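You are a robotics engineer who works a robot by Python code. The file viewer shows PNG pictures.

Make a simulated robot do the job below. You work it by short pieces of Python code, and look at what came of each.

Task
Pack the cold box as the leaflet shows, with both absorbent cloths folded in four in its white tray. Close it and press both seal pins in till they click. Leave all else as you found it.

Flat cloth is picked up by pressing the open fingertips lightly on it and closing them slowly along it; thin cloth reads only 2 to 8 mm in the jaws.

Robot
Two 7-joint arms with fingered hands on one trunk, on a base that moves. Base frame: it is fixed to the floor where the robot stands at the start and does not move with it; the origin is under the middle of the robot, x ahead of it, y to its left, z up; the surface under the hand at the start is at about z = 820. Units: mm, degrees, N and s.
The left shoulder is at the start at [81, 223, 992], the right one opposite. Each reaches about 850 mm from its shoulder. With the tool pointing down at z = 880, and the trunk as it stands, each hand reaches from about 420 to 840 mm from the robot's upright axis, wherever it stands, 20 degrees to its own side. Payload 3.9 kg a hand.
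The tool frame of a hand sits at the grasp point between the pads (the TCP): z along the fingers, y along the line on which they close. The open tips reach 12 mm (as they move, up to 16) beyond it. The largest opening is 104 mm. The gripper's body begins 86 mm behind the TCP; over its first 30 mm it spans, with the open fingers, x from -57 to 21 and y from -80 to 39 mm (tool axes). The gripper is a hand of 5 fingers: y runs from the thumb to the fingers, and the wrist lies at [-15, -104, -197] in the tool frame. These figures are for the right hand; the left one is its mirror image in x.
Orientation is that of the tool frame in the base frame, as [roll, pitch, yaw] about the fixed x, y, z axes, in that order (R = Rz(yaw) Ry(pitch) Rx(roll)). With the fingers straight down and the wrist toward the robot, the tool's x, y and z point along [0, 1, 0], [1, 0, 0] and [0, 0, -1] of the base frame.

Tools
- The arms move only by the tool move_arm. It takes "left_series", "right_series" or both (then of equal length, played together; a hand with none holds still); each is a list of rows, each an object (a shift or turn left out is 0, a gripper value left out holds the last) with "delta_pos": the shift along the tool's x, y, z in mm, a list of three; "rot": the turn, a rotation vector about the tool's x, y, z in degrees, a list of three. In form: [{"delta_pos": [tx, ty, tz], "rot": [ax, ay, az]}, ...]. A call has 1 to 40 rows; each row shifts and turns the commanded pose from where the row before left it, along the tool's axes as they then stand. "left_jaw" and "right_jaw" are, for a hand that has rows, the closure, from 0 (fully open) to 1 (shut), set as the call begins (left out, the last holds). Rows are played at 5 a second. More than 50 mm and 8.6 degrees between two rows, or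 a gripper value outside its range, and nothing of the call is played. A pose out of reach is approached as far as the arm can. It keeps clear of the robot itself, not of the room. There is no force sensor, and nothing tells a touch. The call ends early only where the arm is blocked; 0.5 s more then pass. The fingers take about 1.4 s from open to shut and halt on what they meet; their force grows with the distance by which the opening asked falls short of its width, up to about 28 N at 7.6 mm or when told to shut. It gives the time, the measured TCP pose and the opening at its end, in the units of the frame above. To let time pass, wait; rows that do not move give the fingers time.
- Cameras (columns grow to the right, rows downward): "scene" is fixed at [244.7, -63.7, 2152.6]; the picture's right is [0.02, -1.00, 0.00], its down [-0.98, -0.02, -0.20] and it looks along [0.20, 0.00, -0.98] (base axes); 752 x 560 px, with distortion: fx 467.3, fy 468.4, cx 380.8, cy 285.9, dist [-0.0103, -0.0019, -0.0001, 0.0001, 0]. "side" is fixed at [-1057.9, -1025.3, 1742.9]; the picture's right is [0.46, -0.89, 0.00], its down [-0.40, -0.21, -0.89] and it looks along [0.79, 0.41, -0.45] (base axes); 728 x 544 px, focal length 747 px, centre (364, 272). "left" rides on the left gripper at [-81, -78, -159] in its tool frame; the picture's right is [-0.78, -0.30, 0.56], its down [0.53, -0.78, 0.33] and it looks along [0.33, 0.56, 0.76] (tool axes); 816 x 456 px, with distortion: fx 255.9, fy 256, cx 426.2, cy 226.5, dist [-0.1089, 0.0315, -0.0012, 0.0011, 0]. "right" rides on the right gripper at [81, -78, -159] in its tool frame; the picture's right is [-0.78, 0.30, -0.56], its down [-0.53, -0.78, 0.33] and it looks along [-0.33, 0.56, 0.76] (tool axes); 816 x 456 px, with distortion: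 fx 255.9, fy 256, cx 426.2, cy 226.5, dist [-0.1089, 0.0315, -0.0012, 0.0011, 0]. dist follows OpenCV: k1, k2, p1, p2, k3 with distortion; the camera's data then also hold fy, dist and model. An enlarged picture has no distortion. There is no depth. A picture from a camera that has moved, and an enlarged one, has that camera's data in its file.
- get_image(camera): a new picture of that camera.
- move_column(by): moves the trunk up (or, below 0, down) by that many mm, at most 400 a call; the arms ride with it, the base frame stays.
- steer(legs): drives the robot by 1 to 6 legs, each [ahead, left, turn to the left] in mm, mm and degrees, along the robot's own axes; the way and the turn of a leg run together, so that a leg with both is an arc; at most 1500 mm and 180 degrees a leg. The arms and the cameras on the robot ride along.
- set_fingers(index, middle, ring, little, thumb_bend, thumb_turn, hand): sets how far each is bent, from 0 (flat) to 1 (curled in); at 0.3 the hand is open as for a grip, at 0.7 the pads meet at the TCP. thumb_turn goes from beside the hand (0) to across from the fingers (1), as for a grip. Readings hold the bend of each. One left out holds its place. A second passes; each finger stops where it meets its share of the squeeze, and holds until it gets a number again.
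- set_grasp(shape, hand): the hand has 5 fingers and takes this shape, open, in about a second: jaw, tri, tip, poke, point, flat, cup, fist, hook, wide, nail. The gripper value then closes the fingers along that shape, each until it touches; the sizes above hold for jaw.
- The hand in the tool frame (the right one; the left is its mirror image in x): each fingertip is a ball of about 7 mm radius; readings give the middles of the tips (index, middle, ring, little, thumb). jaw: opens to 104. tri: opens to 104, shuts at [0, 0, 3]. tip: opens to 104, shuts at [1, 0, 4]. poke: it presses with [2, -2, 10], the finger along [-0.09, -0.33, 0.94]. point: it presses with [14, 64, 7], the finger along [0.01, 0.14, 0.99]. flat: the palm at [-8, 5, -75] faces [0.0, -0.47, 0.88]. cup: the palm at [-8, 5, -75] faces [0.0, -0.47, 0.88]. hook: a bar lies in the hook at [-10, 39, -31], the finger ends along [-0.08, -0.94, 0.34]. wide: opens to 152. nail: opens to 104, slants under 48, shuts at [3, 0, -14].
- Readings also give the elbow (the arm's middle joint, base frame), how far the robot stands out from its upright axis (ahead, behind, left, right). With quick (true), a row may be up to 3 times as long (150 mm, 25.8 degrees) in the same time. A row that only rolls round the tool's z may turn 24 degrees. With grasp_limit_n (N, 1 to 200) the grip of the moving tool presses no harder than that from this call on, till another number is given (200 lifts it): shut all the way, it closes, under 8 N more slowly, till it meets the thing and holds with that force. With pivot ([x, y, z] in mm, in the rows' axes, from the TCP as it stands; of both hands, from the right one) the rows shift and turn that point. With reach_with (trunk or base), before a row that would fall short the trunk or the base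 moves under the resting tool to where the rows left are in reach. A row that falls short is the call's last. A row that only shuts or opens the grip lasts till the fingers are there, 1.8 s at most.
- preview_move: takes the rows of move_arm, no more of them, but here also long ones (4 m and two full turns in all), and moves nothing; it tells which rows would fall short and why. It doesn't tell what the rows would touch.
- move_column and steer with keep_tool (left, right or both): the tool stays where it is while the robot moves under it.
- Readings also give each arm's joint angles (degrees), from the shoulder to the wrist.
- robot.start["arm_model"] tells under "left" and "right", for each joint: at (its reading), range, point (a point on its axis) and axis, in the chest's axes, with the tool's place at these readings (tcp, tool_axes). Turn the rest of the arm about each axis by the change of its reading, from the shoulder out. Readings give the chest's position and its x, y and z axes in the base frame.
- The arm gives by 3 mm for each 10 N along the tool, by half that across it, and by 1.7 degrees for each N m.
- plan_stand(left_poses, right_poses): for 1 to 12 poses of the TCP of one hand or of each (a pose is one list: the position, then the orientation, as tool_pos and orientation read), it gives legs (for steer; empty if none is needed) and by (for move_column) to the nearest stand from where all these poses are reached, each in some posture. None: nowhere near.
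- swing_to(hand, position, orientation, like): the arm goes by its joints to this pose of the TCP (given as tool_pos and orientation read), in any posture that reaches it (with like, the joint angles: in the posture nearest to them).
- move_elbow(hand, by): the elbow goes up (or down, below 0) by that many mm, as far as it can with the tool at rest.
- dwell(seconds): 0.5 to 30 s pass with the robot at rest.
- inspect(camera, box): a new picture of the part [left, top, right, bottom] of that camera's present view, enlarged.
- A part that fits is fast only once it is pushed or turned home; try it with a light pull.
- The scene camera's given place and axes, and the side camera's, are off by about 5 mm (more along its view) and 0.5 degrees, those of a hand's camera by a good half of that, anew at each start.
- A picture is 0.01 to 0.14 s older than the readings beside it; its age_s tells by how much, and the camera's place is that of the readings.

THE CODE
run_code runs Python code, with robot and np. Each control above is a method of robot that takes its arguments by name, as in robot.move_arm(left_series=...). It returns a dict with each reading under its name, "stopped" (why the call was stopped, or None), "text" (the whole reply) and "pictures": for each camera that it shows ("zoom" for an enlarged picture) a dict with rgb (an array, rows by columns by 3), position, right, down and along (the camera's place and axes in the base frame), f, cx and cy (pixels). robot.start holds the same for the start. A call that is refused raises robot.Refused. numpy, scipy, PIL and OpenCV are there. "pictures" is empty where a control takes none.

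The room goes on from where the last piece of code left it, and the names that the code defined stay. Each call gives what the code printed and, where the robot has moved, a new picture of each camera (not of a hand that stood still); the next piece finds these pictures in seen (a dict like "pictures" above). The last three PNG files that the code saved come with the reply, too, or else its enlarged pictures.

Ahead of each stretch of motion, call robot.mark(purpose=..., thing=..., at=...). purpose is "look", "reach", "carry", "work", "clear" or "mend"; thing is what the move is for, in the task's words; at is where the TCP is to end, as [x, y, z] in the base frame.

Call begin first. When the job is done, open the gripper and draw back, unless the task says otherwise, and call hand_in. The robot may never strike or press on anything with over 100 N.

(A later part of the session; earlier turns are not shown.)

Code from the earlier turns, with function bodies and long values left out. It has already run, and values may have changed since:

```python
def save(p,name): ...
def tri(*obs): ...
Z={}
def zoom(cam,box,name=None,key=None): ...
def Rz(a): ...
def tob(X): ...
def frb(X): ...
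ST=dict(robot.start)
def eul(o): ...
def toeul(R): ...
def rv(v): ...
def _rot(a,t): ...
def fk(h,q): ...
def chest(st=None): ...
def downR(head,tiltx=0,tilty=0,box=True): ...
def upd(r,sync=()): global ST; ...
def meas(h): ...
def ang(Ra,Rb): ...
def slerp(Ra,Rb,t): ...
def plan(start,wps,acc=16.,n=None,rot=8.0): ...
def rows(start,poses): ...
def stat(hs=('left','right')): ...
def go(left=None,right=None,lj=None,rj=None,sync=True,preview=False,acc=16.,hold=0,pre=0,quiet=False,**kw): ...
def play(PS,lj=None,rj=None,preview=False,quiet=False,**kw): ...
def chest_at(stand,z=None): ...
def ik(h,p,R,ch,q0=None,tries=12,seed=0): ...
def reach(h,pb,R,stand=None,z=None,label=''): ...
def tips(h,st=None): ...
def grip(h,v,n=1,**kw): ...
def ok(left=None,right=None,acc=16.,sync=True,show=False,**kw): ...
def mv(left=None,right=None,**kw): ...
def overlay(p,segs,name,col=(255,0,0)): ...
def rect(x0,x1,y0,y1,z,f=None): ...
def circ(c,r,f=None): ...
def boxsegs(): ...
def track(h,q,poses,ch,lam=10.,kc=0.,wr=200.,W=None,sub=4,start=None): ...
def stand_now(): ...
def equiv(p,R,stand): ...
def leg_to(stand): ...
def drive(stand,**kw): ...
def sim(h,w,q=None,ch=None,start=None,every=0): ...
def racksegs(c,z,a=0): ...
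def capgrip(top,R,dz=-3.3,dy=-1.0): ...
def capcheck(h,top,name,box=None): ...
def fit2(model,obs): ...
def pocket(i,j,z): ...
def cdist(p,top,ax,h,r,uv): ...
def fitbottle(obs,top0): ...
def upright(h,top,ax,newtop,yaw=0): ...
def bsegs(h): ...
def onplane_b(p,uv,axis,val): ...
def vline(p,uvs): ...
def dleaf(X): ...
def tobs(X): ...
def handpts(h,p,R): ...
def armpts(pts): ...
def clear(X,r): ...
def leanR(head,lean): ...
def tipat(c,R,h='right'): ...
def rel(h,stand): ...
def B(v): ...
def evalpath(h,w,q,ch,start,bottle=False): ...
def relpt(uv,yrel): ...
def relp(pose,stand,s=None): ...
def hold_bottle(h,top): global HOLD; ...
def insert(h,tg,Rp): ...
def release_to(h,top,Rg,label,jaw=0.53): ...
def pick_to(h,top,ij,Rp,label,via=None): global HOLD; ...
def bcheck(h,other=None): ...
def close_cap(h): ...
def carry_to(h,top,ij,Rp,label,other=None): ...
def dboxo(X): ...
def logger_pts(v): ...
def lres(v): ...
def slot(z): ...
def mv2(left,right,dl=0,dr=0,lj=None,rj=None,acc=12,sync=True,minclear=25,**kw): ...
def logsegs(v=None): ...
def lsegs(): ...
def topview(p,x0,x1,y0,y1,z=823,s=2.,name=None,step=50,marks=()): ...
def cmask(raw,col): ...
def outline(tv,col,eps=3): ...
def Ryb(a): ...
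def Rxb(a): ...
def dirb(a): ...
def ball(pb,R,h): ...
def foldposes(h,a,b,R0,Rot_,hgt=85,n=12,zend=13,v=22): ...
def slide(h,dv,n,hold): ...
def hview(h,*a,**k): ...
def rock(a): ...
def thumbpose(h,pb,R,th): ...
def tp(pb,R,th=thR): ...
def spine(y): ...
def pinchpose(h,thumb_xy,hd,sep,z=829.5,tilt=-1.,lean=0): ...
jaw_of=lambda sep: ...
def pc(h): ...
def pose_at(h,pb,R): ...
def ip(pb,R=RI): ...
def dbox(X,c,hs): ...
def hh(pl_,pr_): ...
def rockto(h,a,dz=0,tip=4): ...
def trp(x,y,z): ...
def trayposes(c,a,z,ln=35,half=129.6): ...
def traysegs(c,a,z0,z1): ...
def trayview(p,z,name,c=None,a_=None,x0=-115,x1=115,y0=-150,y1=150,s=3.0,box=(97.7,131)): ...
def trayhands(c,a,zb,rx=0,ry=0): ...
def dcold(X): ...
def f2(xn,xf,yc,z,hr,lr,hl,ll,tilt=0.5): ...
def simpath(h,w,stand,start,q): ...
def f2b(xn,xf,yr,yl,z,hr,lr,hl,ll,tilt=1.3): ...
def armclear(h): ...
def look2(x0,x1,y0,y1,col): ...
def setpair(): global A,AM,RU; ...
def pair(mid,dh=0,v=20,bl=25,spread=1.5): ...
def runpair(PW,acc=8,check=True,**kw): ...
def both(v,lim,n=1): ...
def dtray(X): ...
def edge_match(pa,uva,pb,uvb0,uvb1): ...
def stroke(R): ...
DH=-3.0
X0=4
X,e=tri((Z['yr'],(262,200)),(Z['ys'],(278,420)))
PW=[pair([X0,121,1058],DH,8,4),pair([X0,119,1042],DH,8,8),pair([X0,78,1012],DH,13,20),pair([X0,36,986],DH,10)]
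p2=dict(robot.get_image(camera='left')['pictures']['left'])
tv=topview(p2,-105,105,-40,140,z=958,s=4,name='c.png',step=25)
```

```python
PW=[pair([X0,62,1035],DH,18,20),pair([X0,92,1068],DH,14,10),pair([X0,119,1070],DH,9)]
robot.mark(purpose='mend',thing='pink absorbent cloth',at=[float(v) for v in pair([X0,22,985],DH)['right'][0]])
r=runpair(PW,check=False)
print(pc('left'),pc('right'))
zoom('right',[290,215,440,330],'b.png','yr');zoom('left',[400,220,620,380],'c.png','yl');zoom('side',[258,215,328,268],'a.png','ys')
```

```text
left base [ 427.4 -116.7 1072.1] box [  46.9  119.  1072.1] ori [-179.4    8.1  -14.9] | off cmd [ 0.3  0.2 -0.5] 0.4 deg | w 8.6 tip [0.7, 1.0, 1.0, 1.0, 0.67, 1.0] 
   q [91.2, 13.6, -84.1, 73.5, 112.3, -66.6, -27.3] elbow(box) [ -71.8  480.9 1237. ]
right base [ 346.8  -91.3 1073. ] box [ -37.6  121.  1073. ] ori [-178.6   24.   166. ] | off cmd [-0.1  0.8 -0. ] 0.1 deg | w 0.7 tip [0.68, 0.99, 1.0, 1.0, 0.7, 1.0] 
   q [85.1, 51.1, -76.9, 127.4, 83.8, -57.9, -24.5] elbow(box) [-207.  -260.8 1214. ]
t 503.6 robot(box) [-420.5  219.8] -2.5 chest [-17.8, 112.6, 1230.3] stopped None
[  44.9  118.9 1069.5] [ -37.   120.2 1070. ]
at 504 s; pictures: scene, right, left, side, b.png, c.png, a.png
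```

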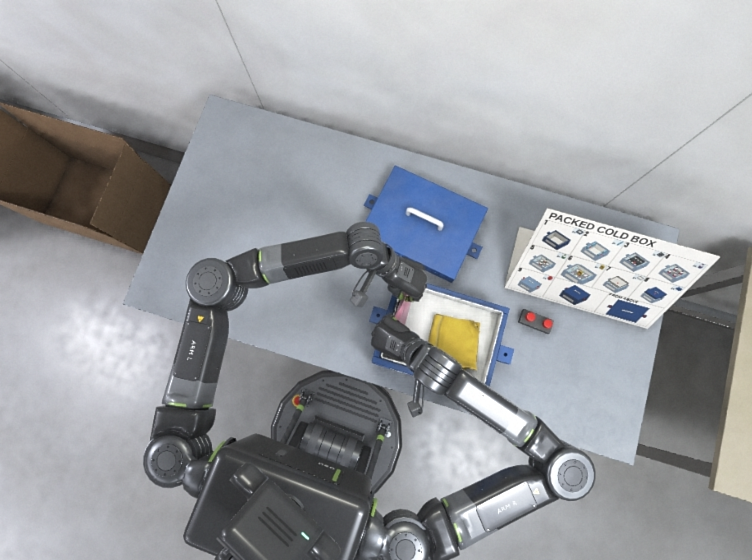

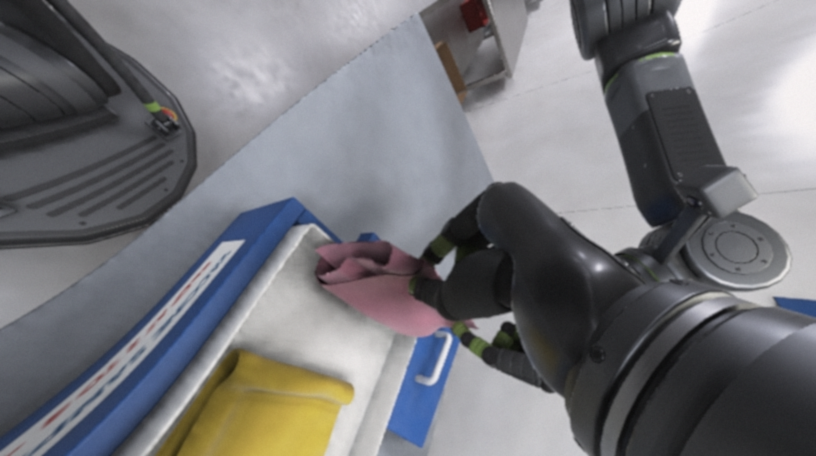

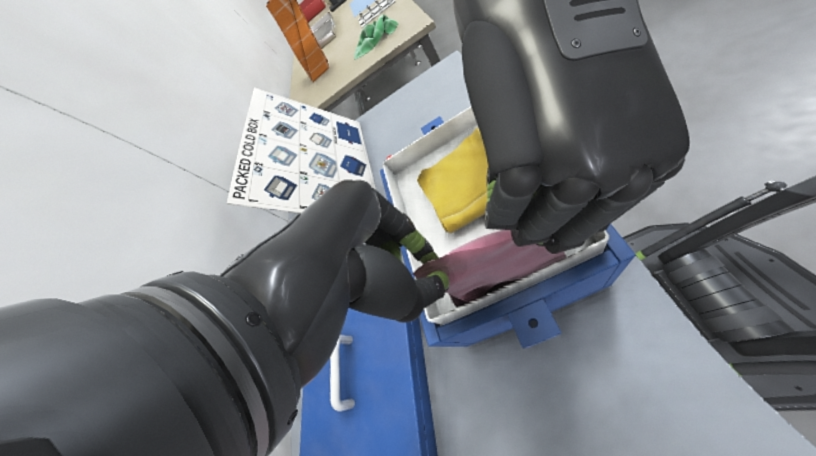

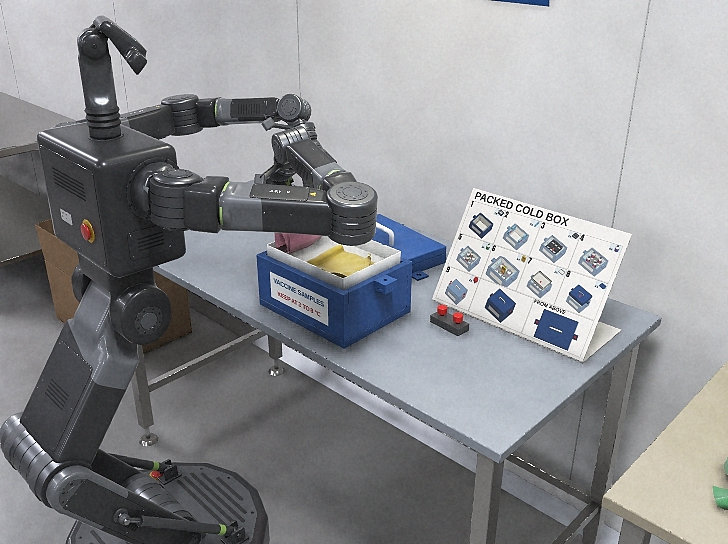

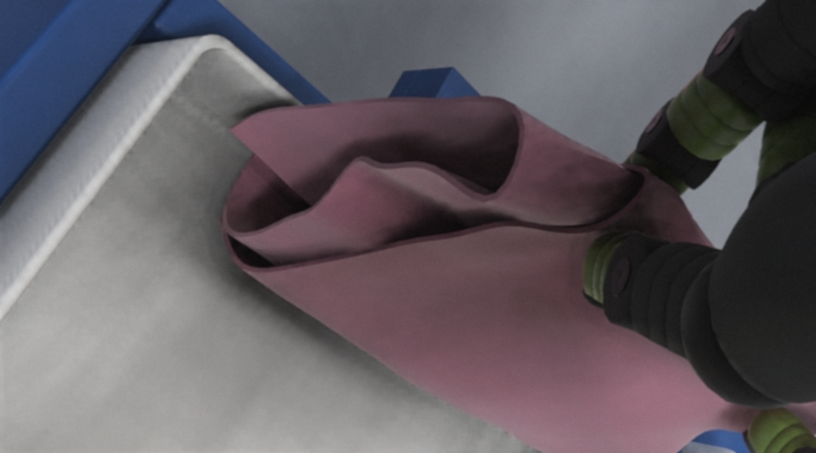

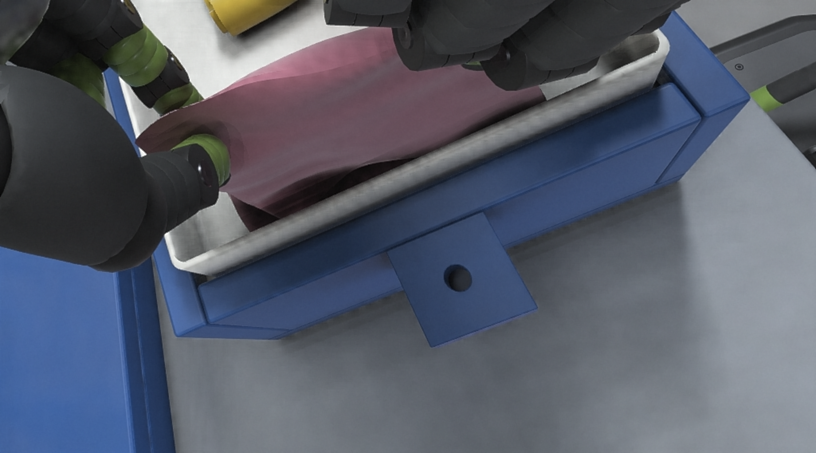

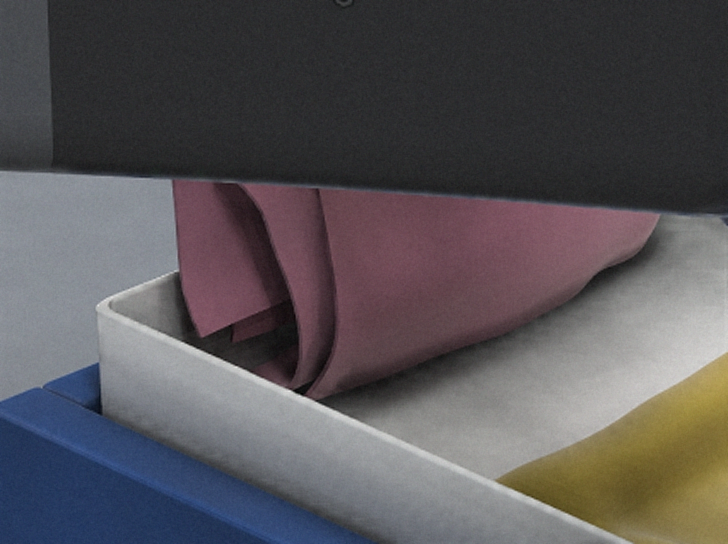

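```python
X,e=tri((Z['yr'],(230,130)),(Z['ys'],(201,337)));print('inner+',tob(X).round(),e.round(1))
print('outer+',[onplane_b(Z['ys'],(231,343),0,x).round() for x in(-66,-62,-58)])
X,e=tri((Z['yl'],(545,97)),(Z['ys'],(231,343)));print('outer+',tob(X).round(),e.round(1))
print('foot edge',[onplane_b(Z['ys'],uv,0,-60).round() for uv in[(252,370),(275,385),(292,388),(298,360)]])
```

```text
inner+ [-74. 121. 975.] [0.2 0.2]
outer+ [array([-66., 120., 971.]), array([-62., 124., 968.]), array([-58., 129., 965.])]
outer+ [-61. 123. 969.] [1.3 1.3]
foot edge [array([-60., 120., 962.]), array([-60., 111., 961.]), array([-60., 105., 962.]), array([-60., 102., 970.])]
at 504 s; pictures: none, as the robot has not moved
```

```python
PW=[pair([X0,115,1063],DH,8,4),pair([X0,96,1057],DH,12,10),pair([X0,71,1046],DH,14,12),pair([X0,44,1022],DH,14,15),pair([X0,20,986],DH,11)]
r=runpair(PW,check=False)
print(pc('left'),pc('right'))
p2=dict(robot.get_image(camera='left')['pictures']['left']);p2['name']='left'
tv=topview(p2,-105,105,-40,140,z=958,s=4,name='c.png',step=25);outline(tv,'p',1.5)
zoom('right',[330,140,530,340],'b.png','yr');zoom('scene',[360,265,525,405],'a.png','ysc')
```

```text
left base [ 400.1 -211.7  989.1] box [ 47.1  20.1 989.1] ori [-178.8    8.3  -14.8] | off cmd [0.5 0.3 0.5] 0.2 deg | w 8.6 tip [0.7, 1.0, 1.0, 1.0, 0.67, 1.0] 
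   q [85.0, -4.1, -89.0, 54.7, 110.0, -60.3, -31.8] elbow(box) [ -74.9  380.1 1198. ]
right base [ 320.2 -187.1  989.2] box [-36.5  21.5 989.2] ori [-178.9   24.5  165.9] | off cmd [0.8 0.1 0.2] 0.4 deg | w 0.7 tip [0.68, 0.99, 1.0, 1.0, 0.7, 1.0] 
   q [73.4, 68.6, -80.8, 125.5, 88.5, -46.2, -49.2] elbow(box) [-297.4 -311.9 1192. ]
t 506.6 robot(box) [-420.5  219.8] -2.5 chest [-18.6, 111.2, 1229.1] stopped None
[ 45.1  20.1 986.5] [-35.6  21.7 986.2]
p area 15224 (0.23 of flat) [(73, 118), (42, 124), (-5, 124), (-18, 127), (-58, 129), (-60, 96), (-78, 95), (-79, 38), (-67, 38), (-56, 41), (-41, 37), (-36, 28), (-18, 18), (-16, 15), (-20, 4), (-14, 0), (16, -4), (52, -2), (58, -4), (57, 0), (51, -1), (46, 5), (44, 18), (48, 26), (57, 31), (65, 31), (64, 69)]
at 508 s; pictures: scene, right, left, side, c.png, b.png, a.png
```

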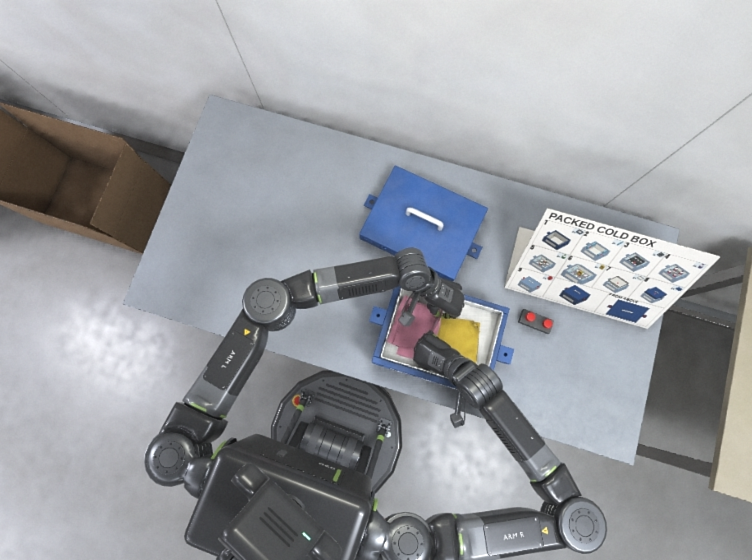

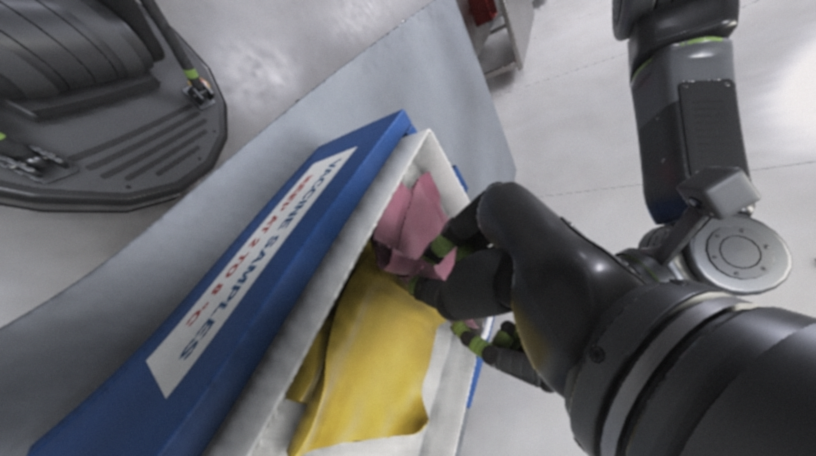

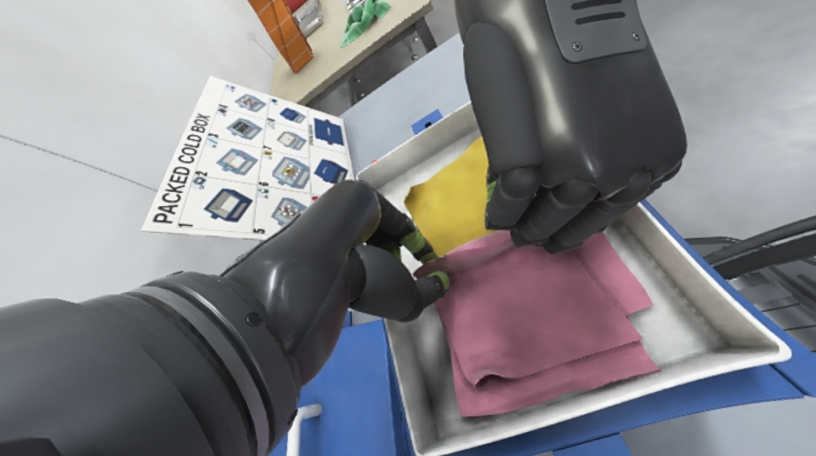

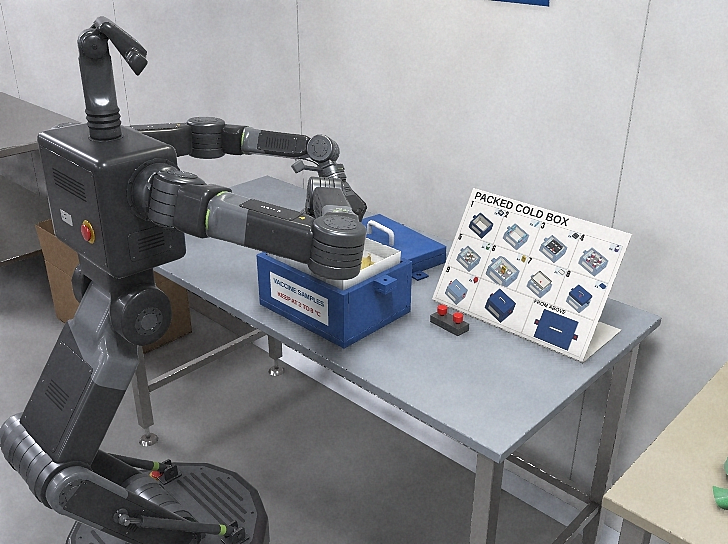

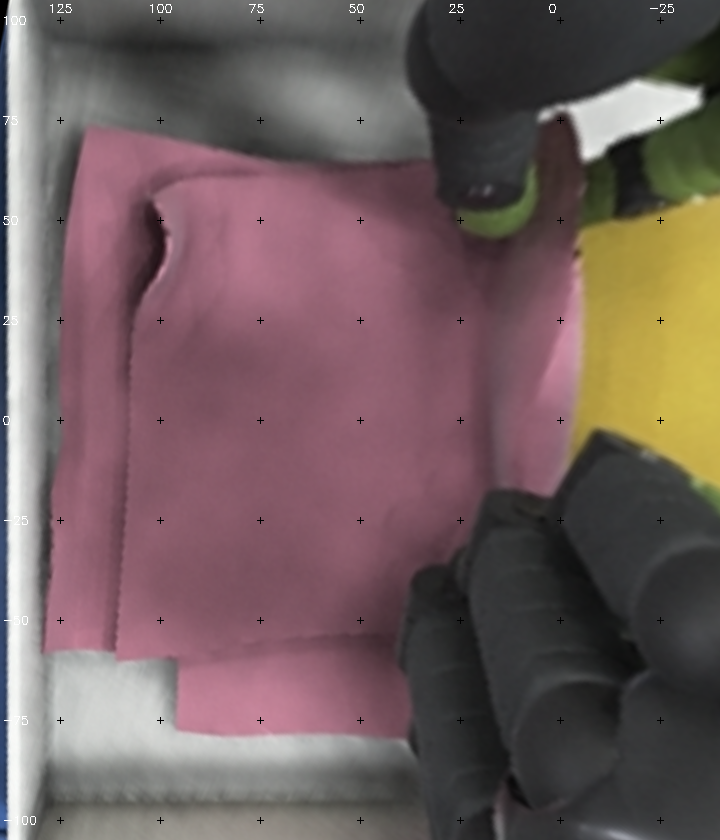

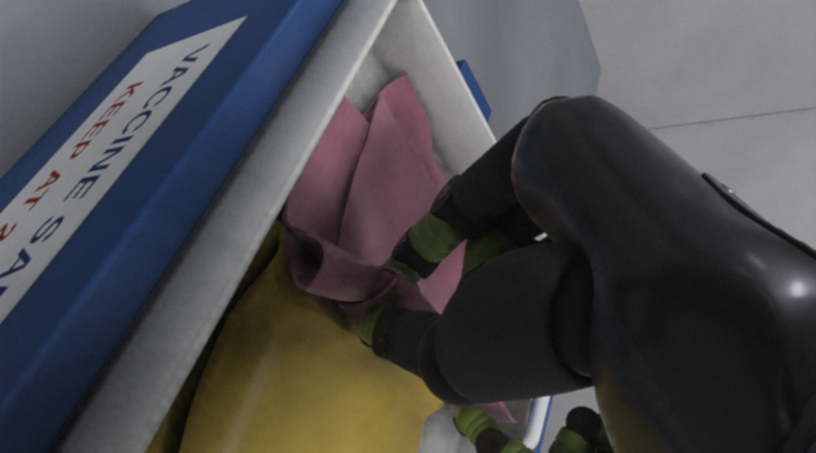

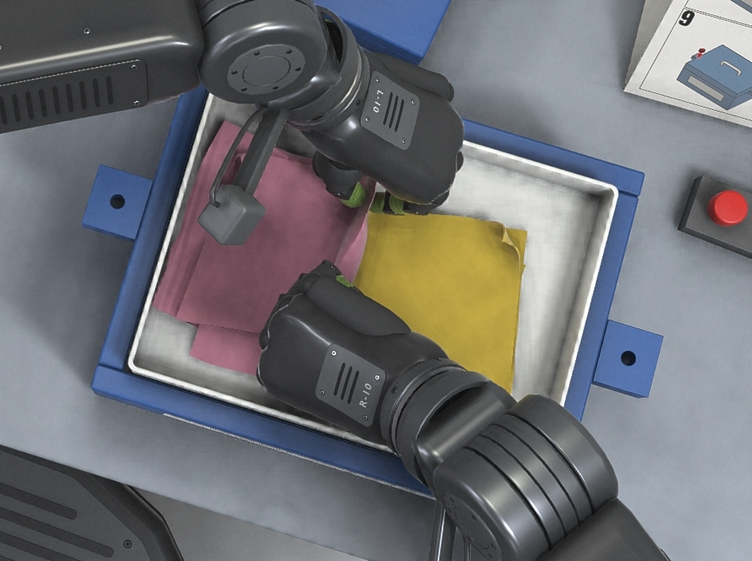

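```python
print([k for k in Z]);
for k in('sLid','l20','d5a'):
    print(k,Z[k]['name'],Z[k]['rgb'].shape,tob(Z[k]['position']).round())
zoom('scene',[352,158,496,288],'a.png','sLid2');zoom('side',[335,200,455,290],'b.png','dLid2');save(Z['l20'],'c.png')
```

```text
['sbox', 'dbox', 'rbox', 'sR1', 'dR1', 'rR1', 'sL1', 'dL1', 'lL1', 'sLid', 'rLid', 'lLid', 'sL2', 'dL2', 'sR2', 'dR2', 'dRack', 'sLeaf', 'dLeaf', 'dUnder', 'sLog', 'sCl', 'dPin', 'dbox2', 'sCl2', 'r2a', 'd2a', 's2a', 'r2b', 'sRack', 'sPin', 'r3a', 'd3a', 's3a', 'r4a', 'r5a', 'd5a', 'r5b', 'r7a', 'l7a', 'sCl3', 'r8a', 'd8a', 'l8a', 'l9a', 's9a', 's9b', 'l10a', 'd10a', 'r10a', 'l10b', 'l11a', 'r12a', 'r13a', 'r13b', 'l13b', 'r14b', 'l14b', 'cap', 's15', 'bh', 'bo', 'r16', 's16', 'l16', 'r17', 'l17', 's17', 'dLeg', 'sBase', 'sBack', 'r20', 'r20b', 'l20', 'd21', 's21', 'rLog', 'd22', 'r23', 'r24', 's24', 'l25', 'r25', 's30', 'r30pin', 'l40', 'l41', 'l42', 's50', 'sCl5', 'l50', 'l_now', 'r_now', 's_now', 'sd_now', 'r_l', 'l_r', 'lf', 'rf', 'rf2', 'lf2', 'sf2', 'l_now2', 's_pink', 's_pink2', 'sTray', 'dTray', 'sBox', 'lT', 'rT', 'sBox2', 'sBox3', 's_full', 'sdP', 'rP', 'lP', 'yel2', 'ys', 'yr', 'yl', 'ysc', 'yl2', 'yr2', 'ys2', 'ysc2', 'yr3', 'pk', 'pks', 'pkr', 'ps', 'pl', 'pr', 'psc', 'pr2', 'pkleft', 'pkright']
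sLid scene (561, 752, 3) [-143.  119. 2153.]
l20 left (453, 816, 3) [  89.   91. 1189.]
d5a side (544, 728, 3) [-1128. -1167.  1743.]
at 509 s; pictures: a.png, b.png, c.png
```

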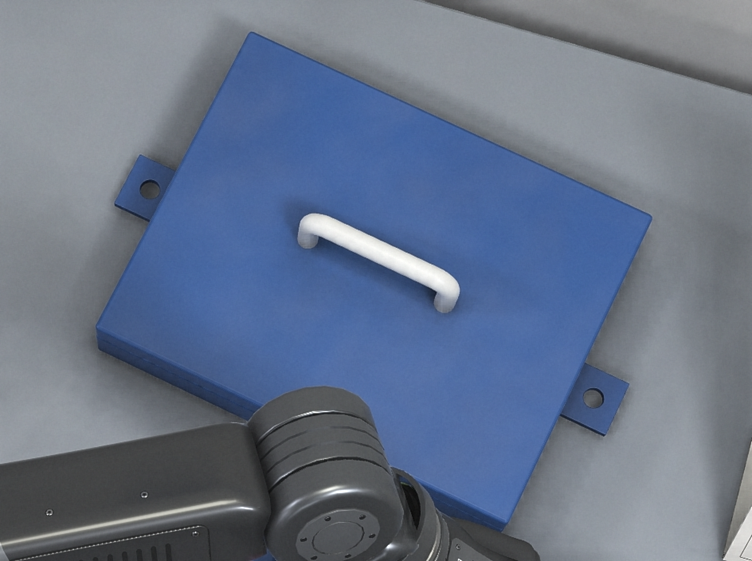

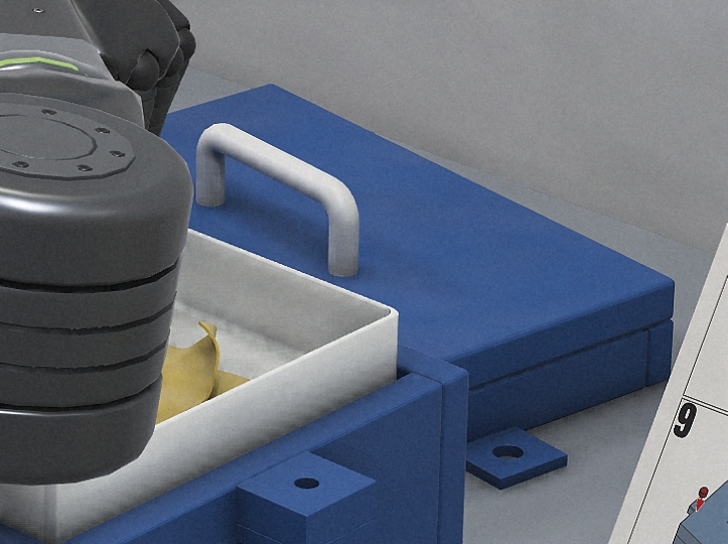

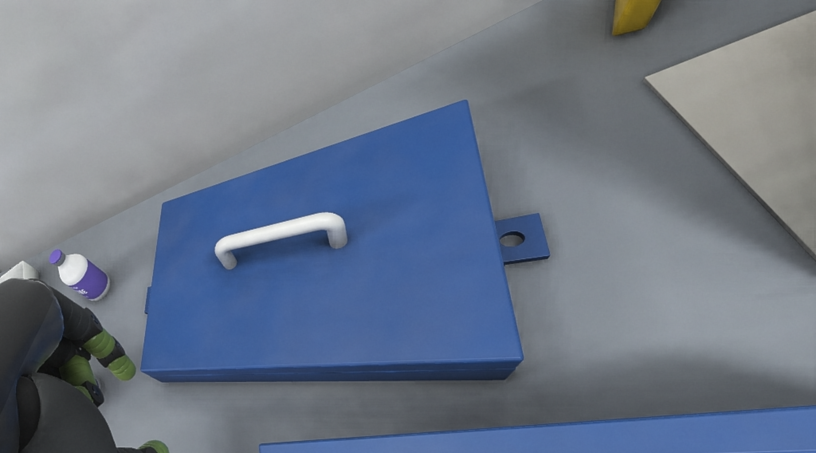

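```python
S_,D_,L_=Z['sLid2'],Z['dLid2'],Z['l20']
pts={'footL':[(S_,(307,240)),(D_,(210,200)),(L_,(230,264))],'footR':[(S_,(444,303)),(D_,(344,269)),(L_,(338,242))],
'FL':[(S_,(250,32)),(D_,(272,84)),(L_,(163,203))],'FR':[(S_,(652,216)),(D_,(674,280)),(L_,(467,100))],'NL':[(S_,(97,327)),(L_,(141,372))],'NR':[(S_,(505,525)),(L_,(523,358))],
'holeR':[(S_,(594,398)),(D_,(508,452)),(L_,(512,239))]}
LP={}
for k,o in pts.items():
    X,e=tri(*o);LP[k]=tob(X);print(k,LP[k].round(1),e.round(1))
print('holeL',onplane_b(S_,(150,189),2,LP['holeR'][2]).round(1))
for uv in[(240,142),(280,162),(315,180)]:print('bar s/d',edge_match(D_,uv,S_,(335,231),(430,274)).round(1))
for uv in[(250,237),(280,230),(315,222)]:print('bar s/l',edge_match(L_,uv,S_,(335,231),(430,274)).round(1))
print('dia',np.linalg.norm(onplane_b(S_,(378,262),2,908)-onplane_b(S_,(388,241),2,908)))
```

```text
footL [316.2 176.5 872.7] [0.5 0.5 0.6]
footR [300.9  77.5 872.7] [0.4 0.5 0.4]
FL [447.2 255.1 870.9] [0.5 0.1 0.4]
FR [399.7 -38.7 871.2] [0.3 0.1 0.3]
NL [216.5 291.6 872.1] [0.9 0.9]
NR [168.5  -0.5 876.9] [1.2 1.2]
holeR [281.9 -39.3 826.1] [0.2 0.1 0.2]
holeL [335.7 292.7 826.1]
bar s/d [312.5 153.3 910.6]
bar s/d [308.2 124.  910.4]
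bar s/d [304.7  99.  910. ]
bar s/l [311.  145.  911.3]
bar s/l [307.6 118.9 910. ]
bar s/l [304.2  91.2 908.1]
dia 15.695078559340965
at 509 s; pictures: none, as the robot has not moved
```

```python
HB=np.array([308.6,126.8,910.]);LA=-9.2
def lidgrasp(h,c,a,tilt=0,dz=-5):
    R=downR(a,tilt,0);sx=-4 if h=='right' else 4
    return frb(np.array(c)+[0,0,dz])-R@np.array([sx,0,0]),R
for S,tilt in[((-362,220,-2.5),0),((-375,220,-2.5),-8),((-375,250,-2.5),0),((-360,180,-2.5),0),((-420,220,-2.5),-25)]:
    print(S,tilt)
    G=lidgrasp('right',HB,LA,tilt);P=lidgrasp('right',[0,0,1050.5],0,tilt)
    W=[(meas('right')[0]+[0,0,90],None,30),(G[0]+[0,0,110],G[1],40),(G[0],G[1],20,1),(G[0]+[0,0,200],G[1],30),(P[0]+[0,0,50],P[1],30),(P[0],P[1],10)]
    simpath('right',W,S,meas('right'),ST['right_joint angles'])
    reach('right',tob(G[0]),G[1],S);reach('right',tob(P[0]),P[1],S)
S=(-400,220,-25);print(S)
G=lidgrasp('left',HB,LA);P=lidgrasp('left',[0,0,1050.5],0)
reach('left',tob(G[0]),G[1],S);reach('left',tob(P[0]),P[1],S)
```

```text
(-362, 220, -2.5) 0
   right n 44 hand-box -6 arm-box 83 err 0.1 margins [ 80.  30.  66.   5.  67.  22. 101.] end q [ 75.  63. -70. 139.  55. -87.  71.] elb [-211. -291. 1195.]
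 right 11 q [ 67.   5. -65.  46.  31. -64.  50.] elbow [ -56.  -24. 1113.] wrist [ 204.  133. 1102.] wrist/chest [ 597.  -63. -128.] ez [1061. 1113.]
 right 10 q [ 63.  60. -57. 139.  53. -93.  67.] elbow [-209. -283. 1159.] wrist [-104.  -11. 1243.] wrist/chest [ 295. -220.   13.] ez [1030. 1159.]
(-375, 220, -2.5) -8
   right n 44 hand-box -6 arm-box 63 err 0.2 margins [ 84.  31.  66.   2.  67.  23. 100.] end q [ 69.  63. -68. 142.  44. -85.  72.] elb [-232. -293. 1179.]
 right 11 q [ 65.   6. -67.  50.  23. -60.  57.] elbow [ -74.  -31. 1102.] wrist [ 178.  137. 1086.] wrist/chest [ 583.  -59. -144.] ez [1043. 1102.]
 right 10 q [ 50.  57. -47. 142.  41. -93.  64.] elbow [-233. -276. 1121.] wrist [-131.  -11. 1226.] wrist/chest [ 282. -220.   -4.] ez [ 970. 1150.]
(-375, 250, -2.5) 0
   right n 44 hand-box -6 arm-box 84 err 0.1 margins [ 80.  31.  66.   8.  61.  27. 107.] end q [ 76.  68. -72. 136.  57. -81.  65.] elb [-250. -274. 1205.]
 right 11 q [ 68.   6. -64.  43.  33. -61.  46.] elbow [ -68.   -1. 1118.] wrist [ 204.  133. 1102.] wrist/chest [ 611.  -92. -128.] ez [1071. 1118.]
 right 10 q [ 53.  62. -45. 136.  54. -92.  58.] elbow [-245. -260. 1141.] wrist [-104.  -11. 1243.] wrist/chest [ 309. -249.   13.] ez [1010. 1161.]
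(-360, 180, -2.5) 0
   right n 44 hand-box -6 arm-box 83 err 0.2 margins [80. 23. 65.  5. 75. 16. 95.] end q [ 74.  53. -70. 139.  53. -95.  77.] elb [-165. -301. 1181.]
 right 11 q [ 68.  -1. -66.  42.  30. -64.  52.] elbow [ -51.  -31. 1118.] wrist [ 203.  133. 1102.] wrist/chest [ 593.  -23. -128.] ez [1073. 1118.]
 right 10 q [ 68.  52. -63. 139.  51. -98.  74.] elbow [-165. -296. 1160.] wrist [-104.  -11. 1243.] wrist/chest [ 291. -180.   13.] ez [1053. 1160.]
(-420, 220, -2.5) -25
   right n 44 hand-box -7 arm-box 13 err 0.2 margins [ 88.  26.  66.   2.  65.  29. 100.] end q [ 50.  61. -59. 141.  17. -79.  71.] elb [-293. -287. 1129.]
 right 11 q [ 63.   3. -69.  43.  -0. -46.  72.] elbow [-124.  -12. 1088.] wrist [ 131.  144. 1040.] wrist/chest [ 582.  -52. -190.] ez [1039. 1088.]
 right 11 q [ 17.  29. -15. 141.  10. -89.  31.] elbow [-323. -163.  962.] wrist [-178.  -11. 1180.] wrist/chest [ 279. -220.  -50.] ez [ 916. 1130.]
(-400, 220, -25)
 left 12 q [ 66.  20. -62.  53.  33. -64.  49.] elbow [   7.  382. 1109.] wrist [ 207.  154. 1102.] wrist/chest [ 606.  197. -128.] ez [1047. 1239.]
 left 4 q [  87.    6.  -84.   96.   52. -110.  107.] elbow [   6.  291. 1213.] wrist [-104.   11. 1243.] wrist/chest [384. -65.  13.] ez [1188. 1213.]
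at 509 s; pictures: none, as the robot has not moved
```

```python
SL=(-376,256,-2.5)
G=lidgrasp('right',HB,LA)
pre=relp((G[0]+[0,0,125],G[1]),tuple(stand_now()),SL)
pl,Rl=meas('left');pr,Rr=meas('right')
RPk=downR(-90,0,0);park=relp((frb([-20,430,975]),RPk),tuple(stand_now()),SL)
WL=[(pl+[0,0,6],Rl,4,3),(pl+B([0,8,70]),Rl,22,25),(frb([-30,250,1050]),RPk,45,60),(park[0],park[1],45)]
WR=[(pr+[0,0,6],Rr,4,3),(pr+B([0,0,85]),Rr,20,30),(frb([90,40,1080]),downR(40,0,-10),30,60),(pre[0],pre[1],40)]
for h,w in(('left',WL),('right',WR)):simpath(h,w,tuple(stand_now()),meas(h),ST[h+'_joint angles'])
robot.mark(purpose='clear',thing='pink absorbent cloth',at=[float(v) for v in WR[1][0]])
r=mv2(WL,WR,dl=3,dr=3,lj=jaw_of(45),rj=jaw_of(45),acc=12,minclear=20)
zoom('scene',[360,265,525,405],'a.png','tr1');zoom('side',[258,205,418,300],'b.png','tr2');zoom('left',[340,60,560,240],'c.png','tr3')
```

```text
left n 16 hand-box -10 arm-box 153 err 0.2 margins [ 79.  16.  56.  26.  52.  50. 127.] end q [ 81.  67. -91. 118. 108. -55. -45.] elb [-242.  730. 1207.]
   right n 21 hand-box -10 arm-box 146 err 0.2 margins [ 83.  35.  65.  19.  66.  47. 120.] end q [ 86.  12. -82.  50.  56. -67.  50.] elb [ -98.  -63. 1214.]
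rows 23 hand-hand clearance 6
Traceback (most recent call last):
  File "code231", line 10, in <module>
    r=mv2(WL,WR,dl=3,dr=3,lj=jaw_of(45),rj=jaw_of(45),acc=12,minclear=20)
  File "code81", line 10, in mv2
    print('rows',n,'hand-hand clearance %.0f'%d);assert d>minclear
                                                        ^^^^^^^^^^
AssertionError
at 509 s; pictures: none, as the robot has not moved
```

```python
WL=[(pl+[0,0,6],Rl,5,3),(pl+B([5,15,60]),Rl,26,25),(frb([10,250,1050]),RPk,48,60),(park[0],park[1],48)]
WR=[(pr+[0,0,6],Rr,4,3),(pr+B([-5,-10,90]),Rr,15,25),(frb([80,20,1085]),downR(45,0,-12),30,60),(pre[0],pre[1],42)]
r=mv2(WL,WR,dl=3,dr=4,lj=jaw_of(45),rj=jaw_of(45),acc=12,minclear=20)
zoom('scene',[360,265,525,405],'a.png','tr1');zoom('side',[258,205,418,300],'b.png','tr2');zoom('left',[340,60,560,240],'c.png','tr3')
```

```text
rows 26 hand-hand clearance 31
left base [396.4 178.2 973.8] box [-64.8 393.6 973.8] ori [180.    0.  -16.1] | off cmd [-0.3 -0.3 -1.2] 0.0 deg | w 30.1 tip [0.58, 0.93, 0.95, 0.96, 0.58, 1.0] 
   q [80.3, 68.2, -89.3, 119.1, 107.8, -55.6, -45.4] elbow(box) [-245.1  727.6 1206. ]
right base [ 629.9 -201.1 1029.1] box [ 264.9   94.1 1029.1] ori [-179.8    0.2   64.7] | off cmd [-0.1 -0.7 -0.9] 0.3 deg | w 29.5 tip [0.58, 0.93, 0.95, 0.96, 0.59, 1.0] 
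   q [86.9, 11.9, -82.0, 52.0, 54.9, -68.6, 50.6] elbow(box) [ -95.2  -71.3 1213. ]
t 515.8 robot(box) [-420.5  219.8] -2.5 chest [-17.1, 114.8, 1230.5] stopped None
at 516 s; pictures: scene, right, left, side, a.png, b.png, c.png
```

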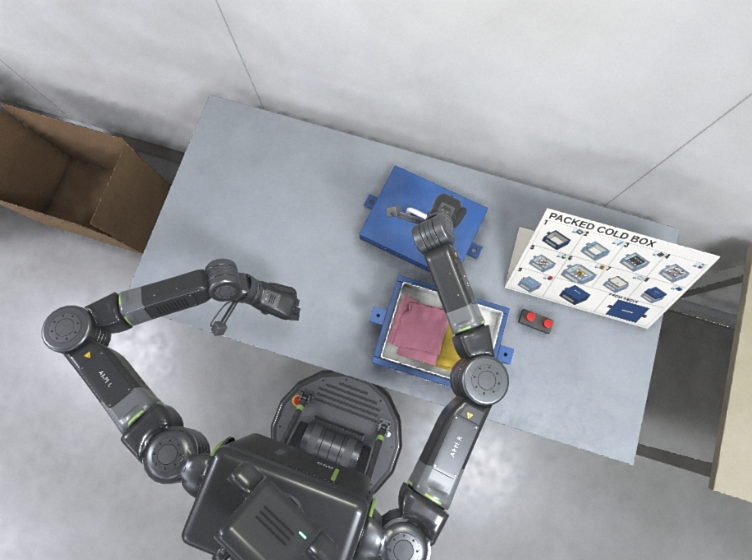

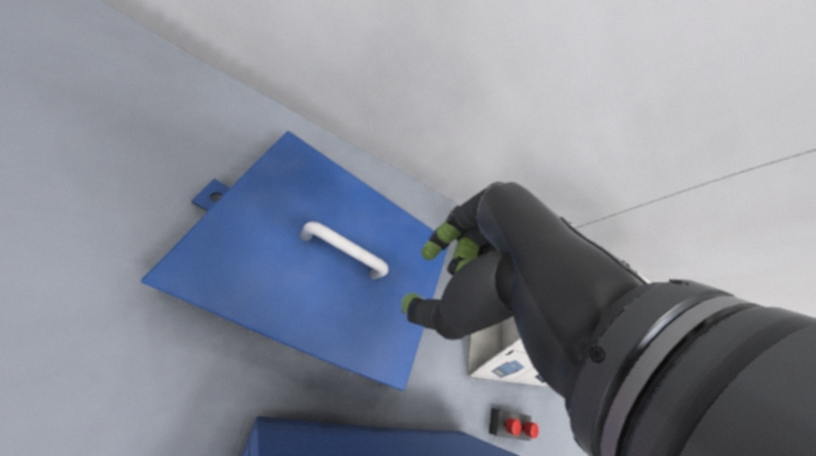

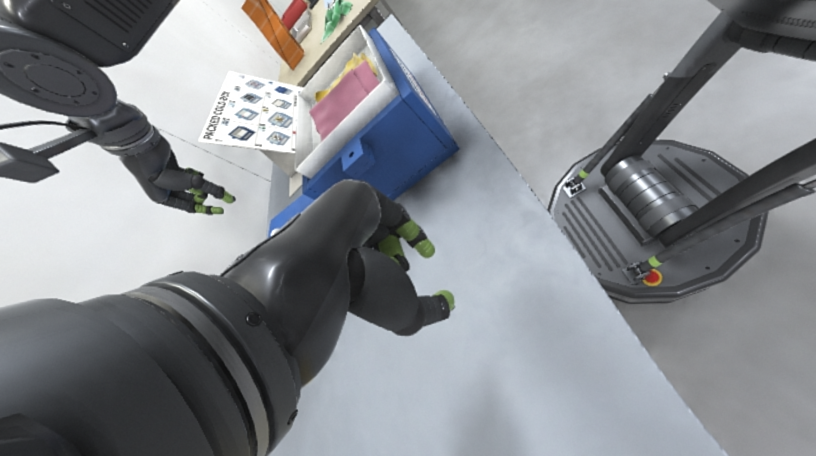

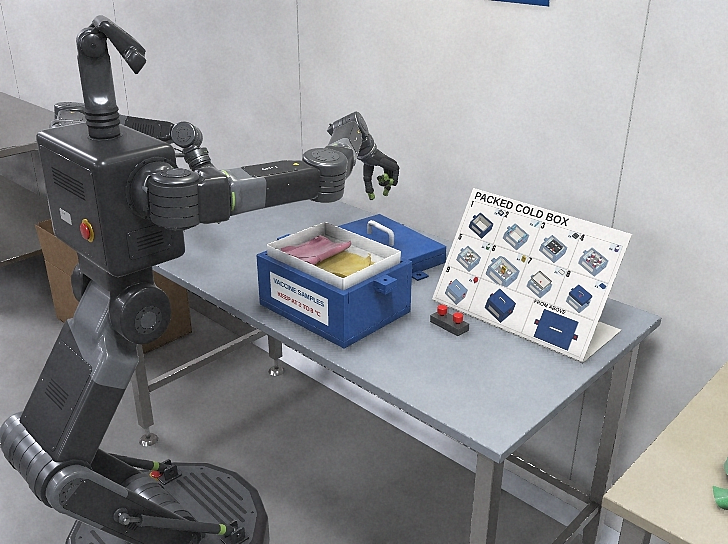

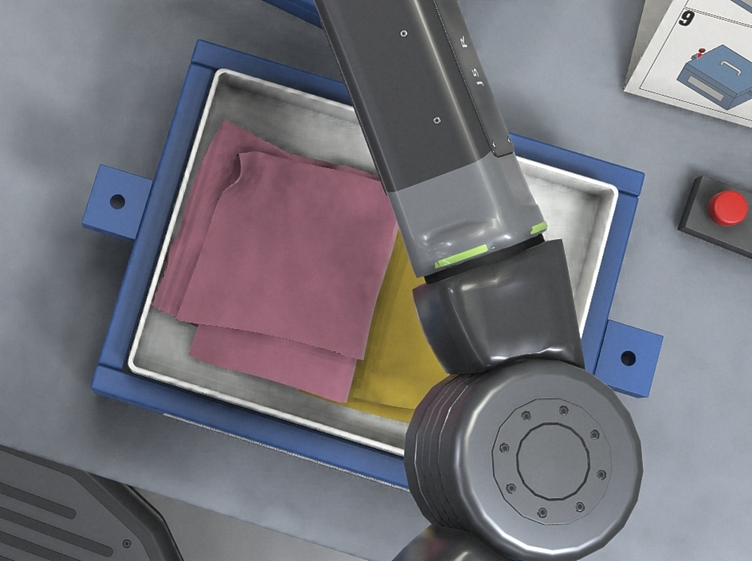

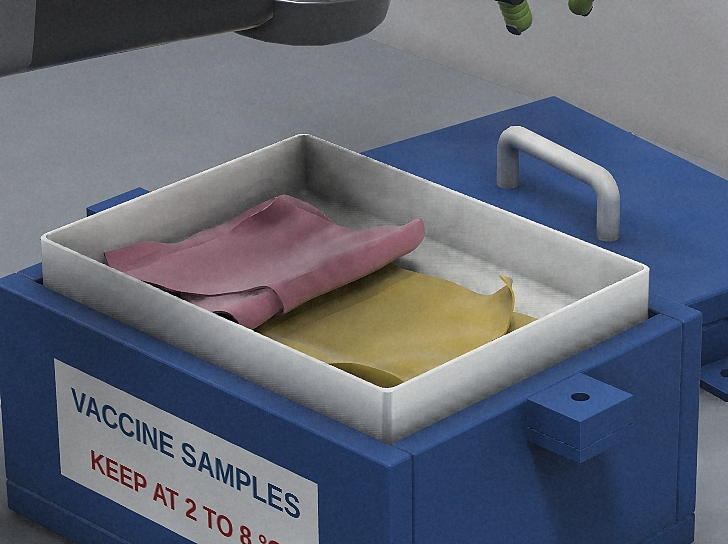

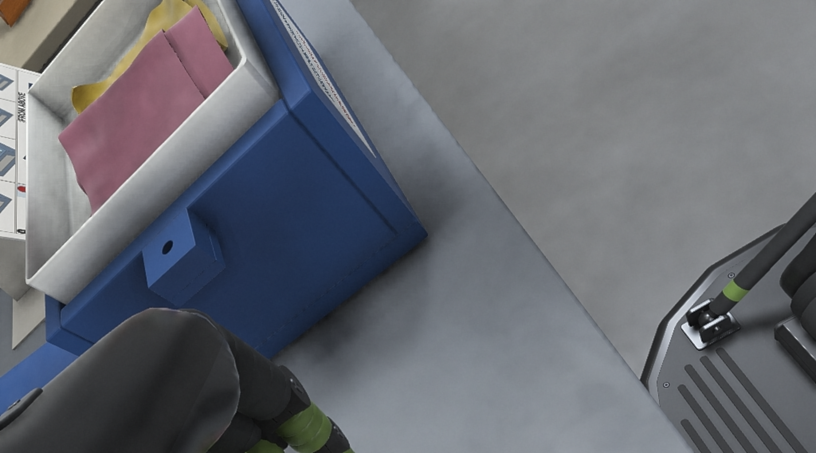

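```python
for nm,o in[('pink crease near',[(Z['tr1'],(363,360)),(Z['tr2'],(277,292)),(Z['tr3'],(162,33))]),('pink crease far',[(Z['tr2'],(421,220)),(Z['tr3'],(58,137))]),('yellow tip',[(Z['tr2'],(500,276)),(Z['tr3'],(72,88))]),
 ('tray FL',[(Z['tr1'],(218,70)),(Z['tr2'],(303,134)),(Z['tr3'],(26,286))]),('tray NL',[(Z['tr1'],(129,371)),(Z['tr2'],(41,237)),(Z['tr3'],(245,57))]),('tray FR',[(Z['tr1'],(617,186)),(Z['tr2'],(650,267)),(Z['tr3'],(28,92))]),
 ('hole L',[(Z['tr1'],(118,201)),(Z['tr3'],(168,247))]),('hole R',[(Z['tr1'],(628,358)),(Z['tr2'],(580,397))])]:
    X,e=tri(*o);print(nm,tob(X).round(1),e.round(1))
zoom('scene',[505,200,725,335],'a.png')
```

```text
pink crease near [-51.2  -5.  983.2] [2.1 1.7 1.9]
pink crease far [ 57.9  -0.8 988.1] [0.1 0.1]
yellow tip [ 46.  -70.2 981.7] [0.1 0.1]
tray FL [ 96.6 131.  987.8] [0.9 0.2 0.9]
tray NL [-99.8 128.6 989.3] [1.4 1.  0.5]
tray FR [  97.2 -129.3  988.1] [1.2 0.4 1.5]
hole L [  0.1 167.6 962.3] [0.3 0.3]
hole R [   0.  -168.1  962.5] [0. 0.]
at 516 s; pictures: a.png
```

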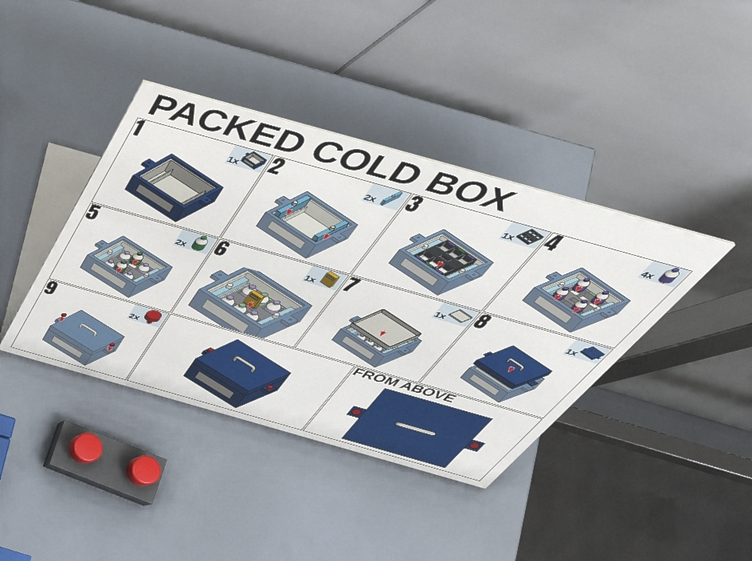

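```python
trayview(Z['tr1'],989,'a.png',c=(0,0),a_=0,s=3.4)
trayview(Z['tr1'],962,'b.png',c=(0,0),a_=0,x0=-130,x1=130,y0=-195,y1=195,s=2.7,box=(116.5,149))
overlay(Z['tr2'],traysegs((0,0),0,962,989),'c.png')
```

```text
at 516 s; pictures: a.png, b.png, c.png
```

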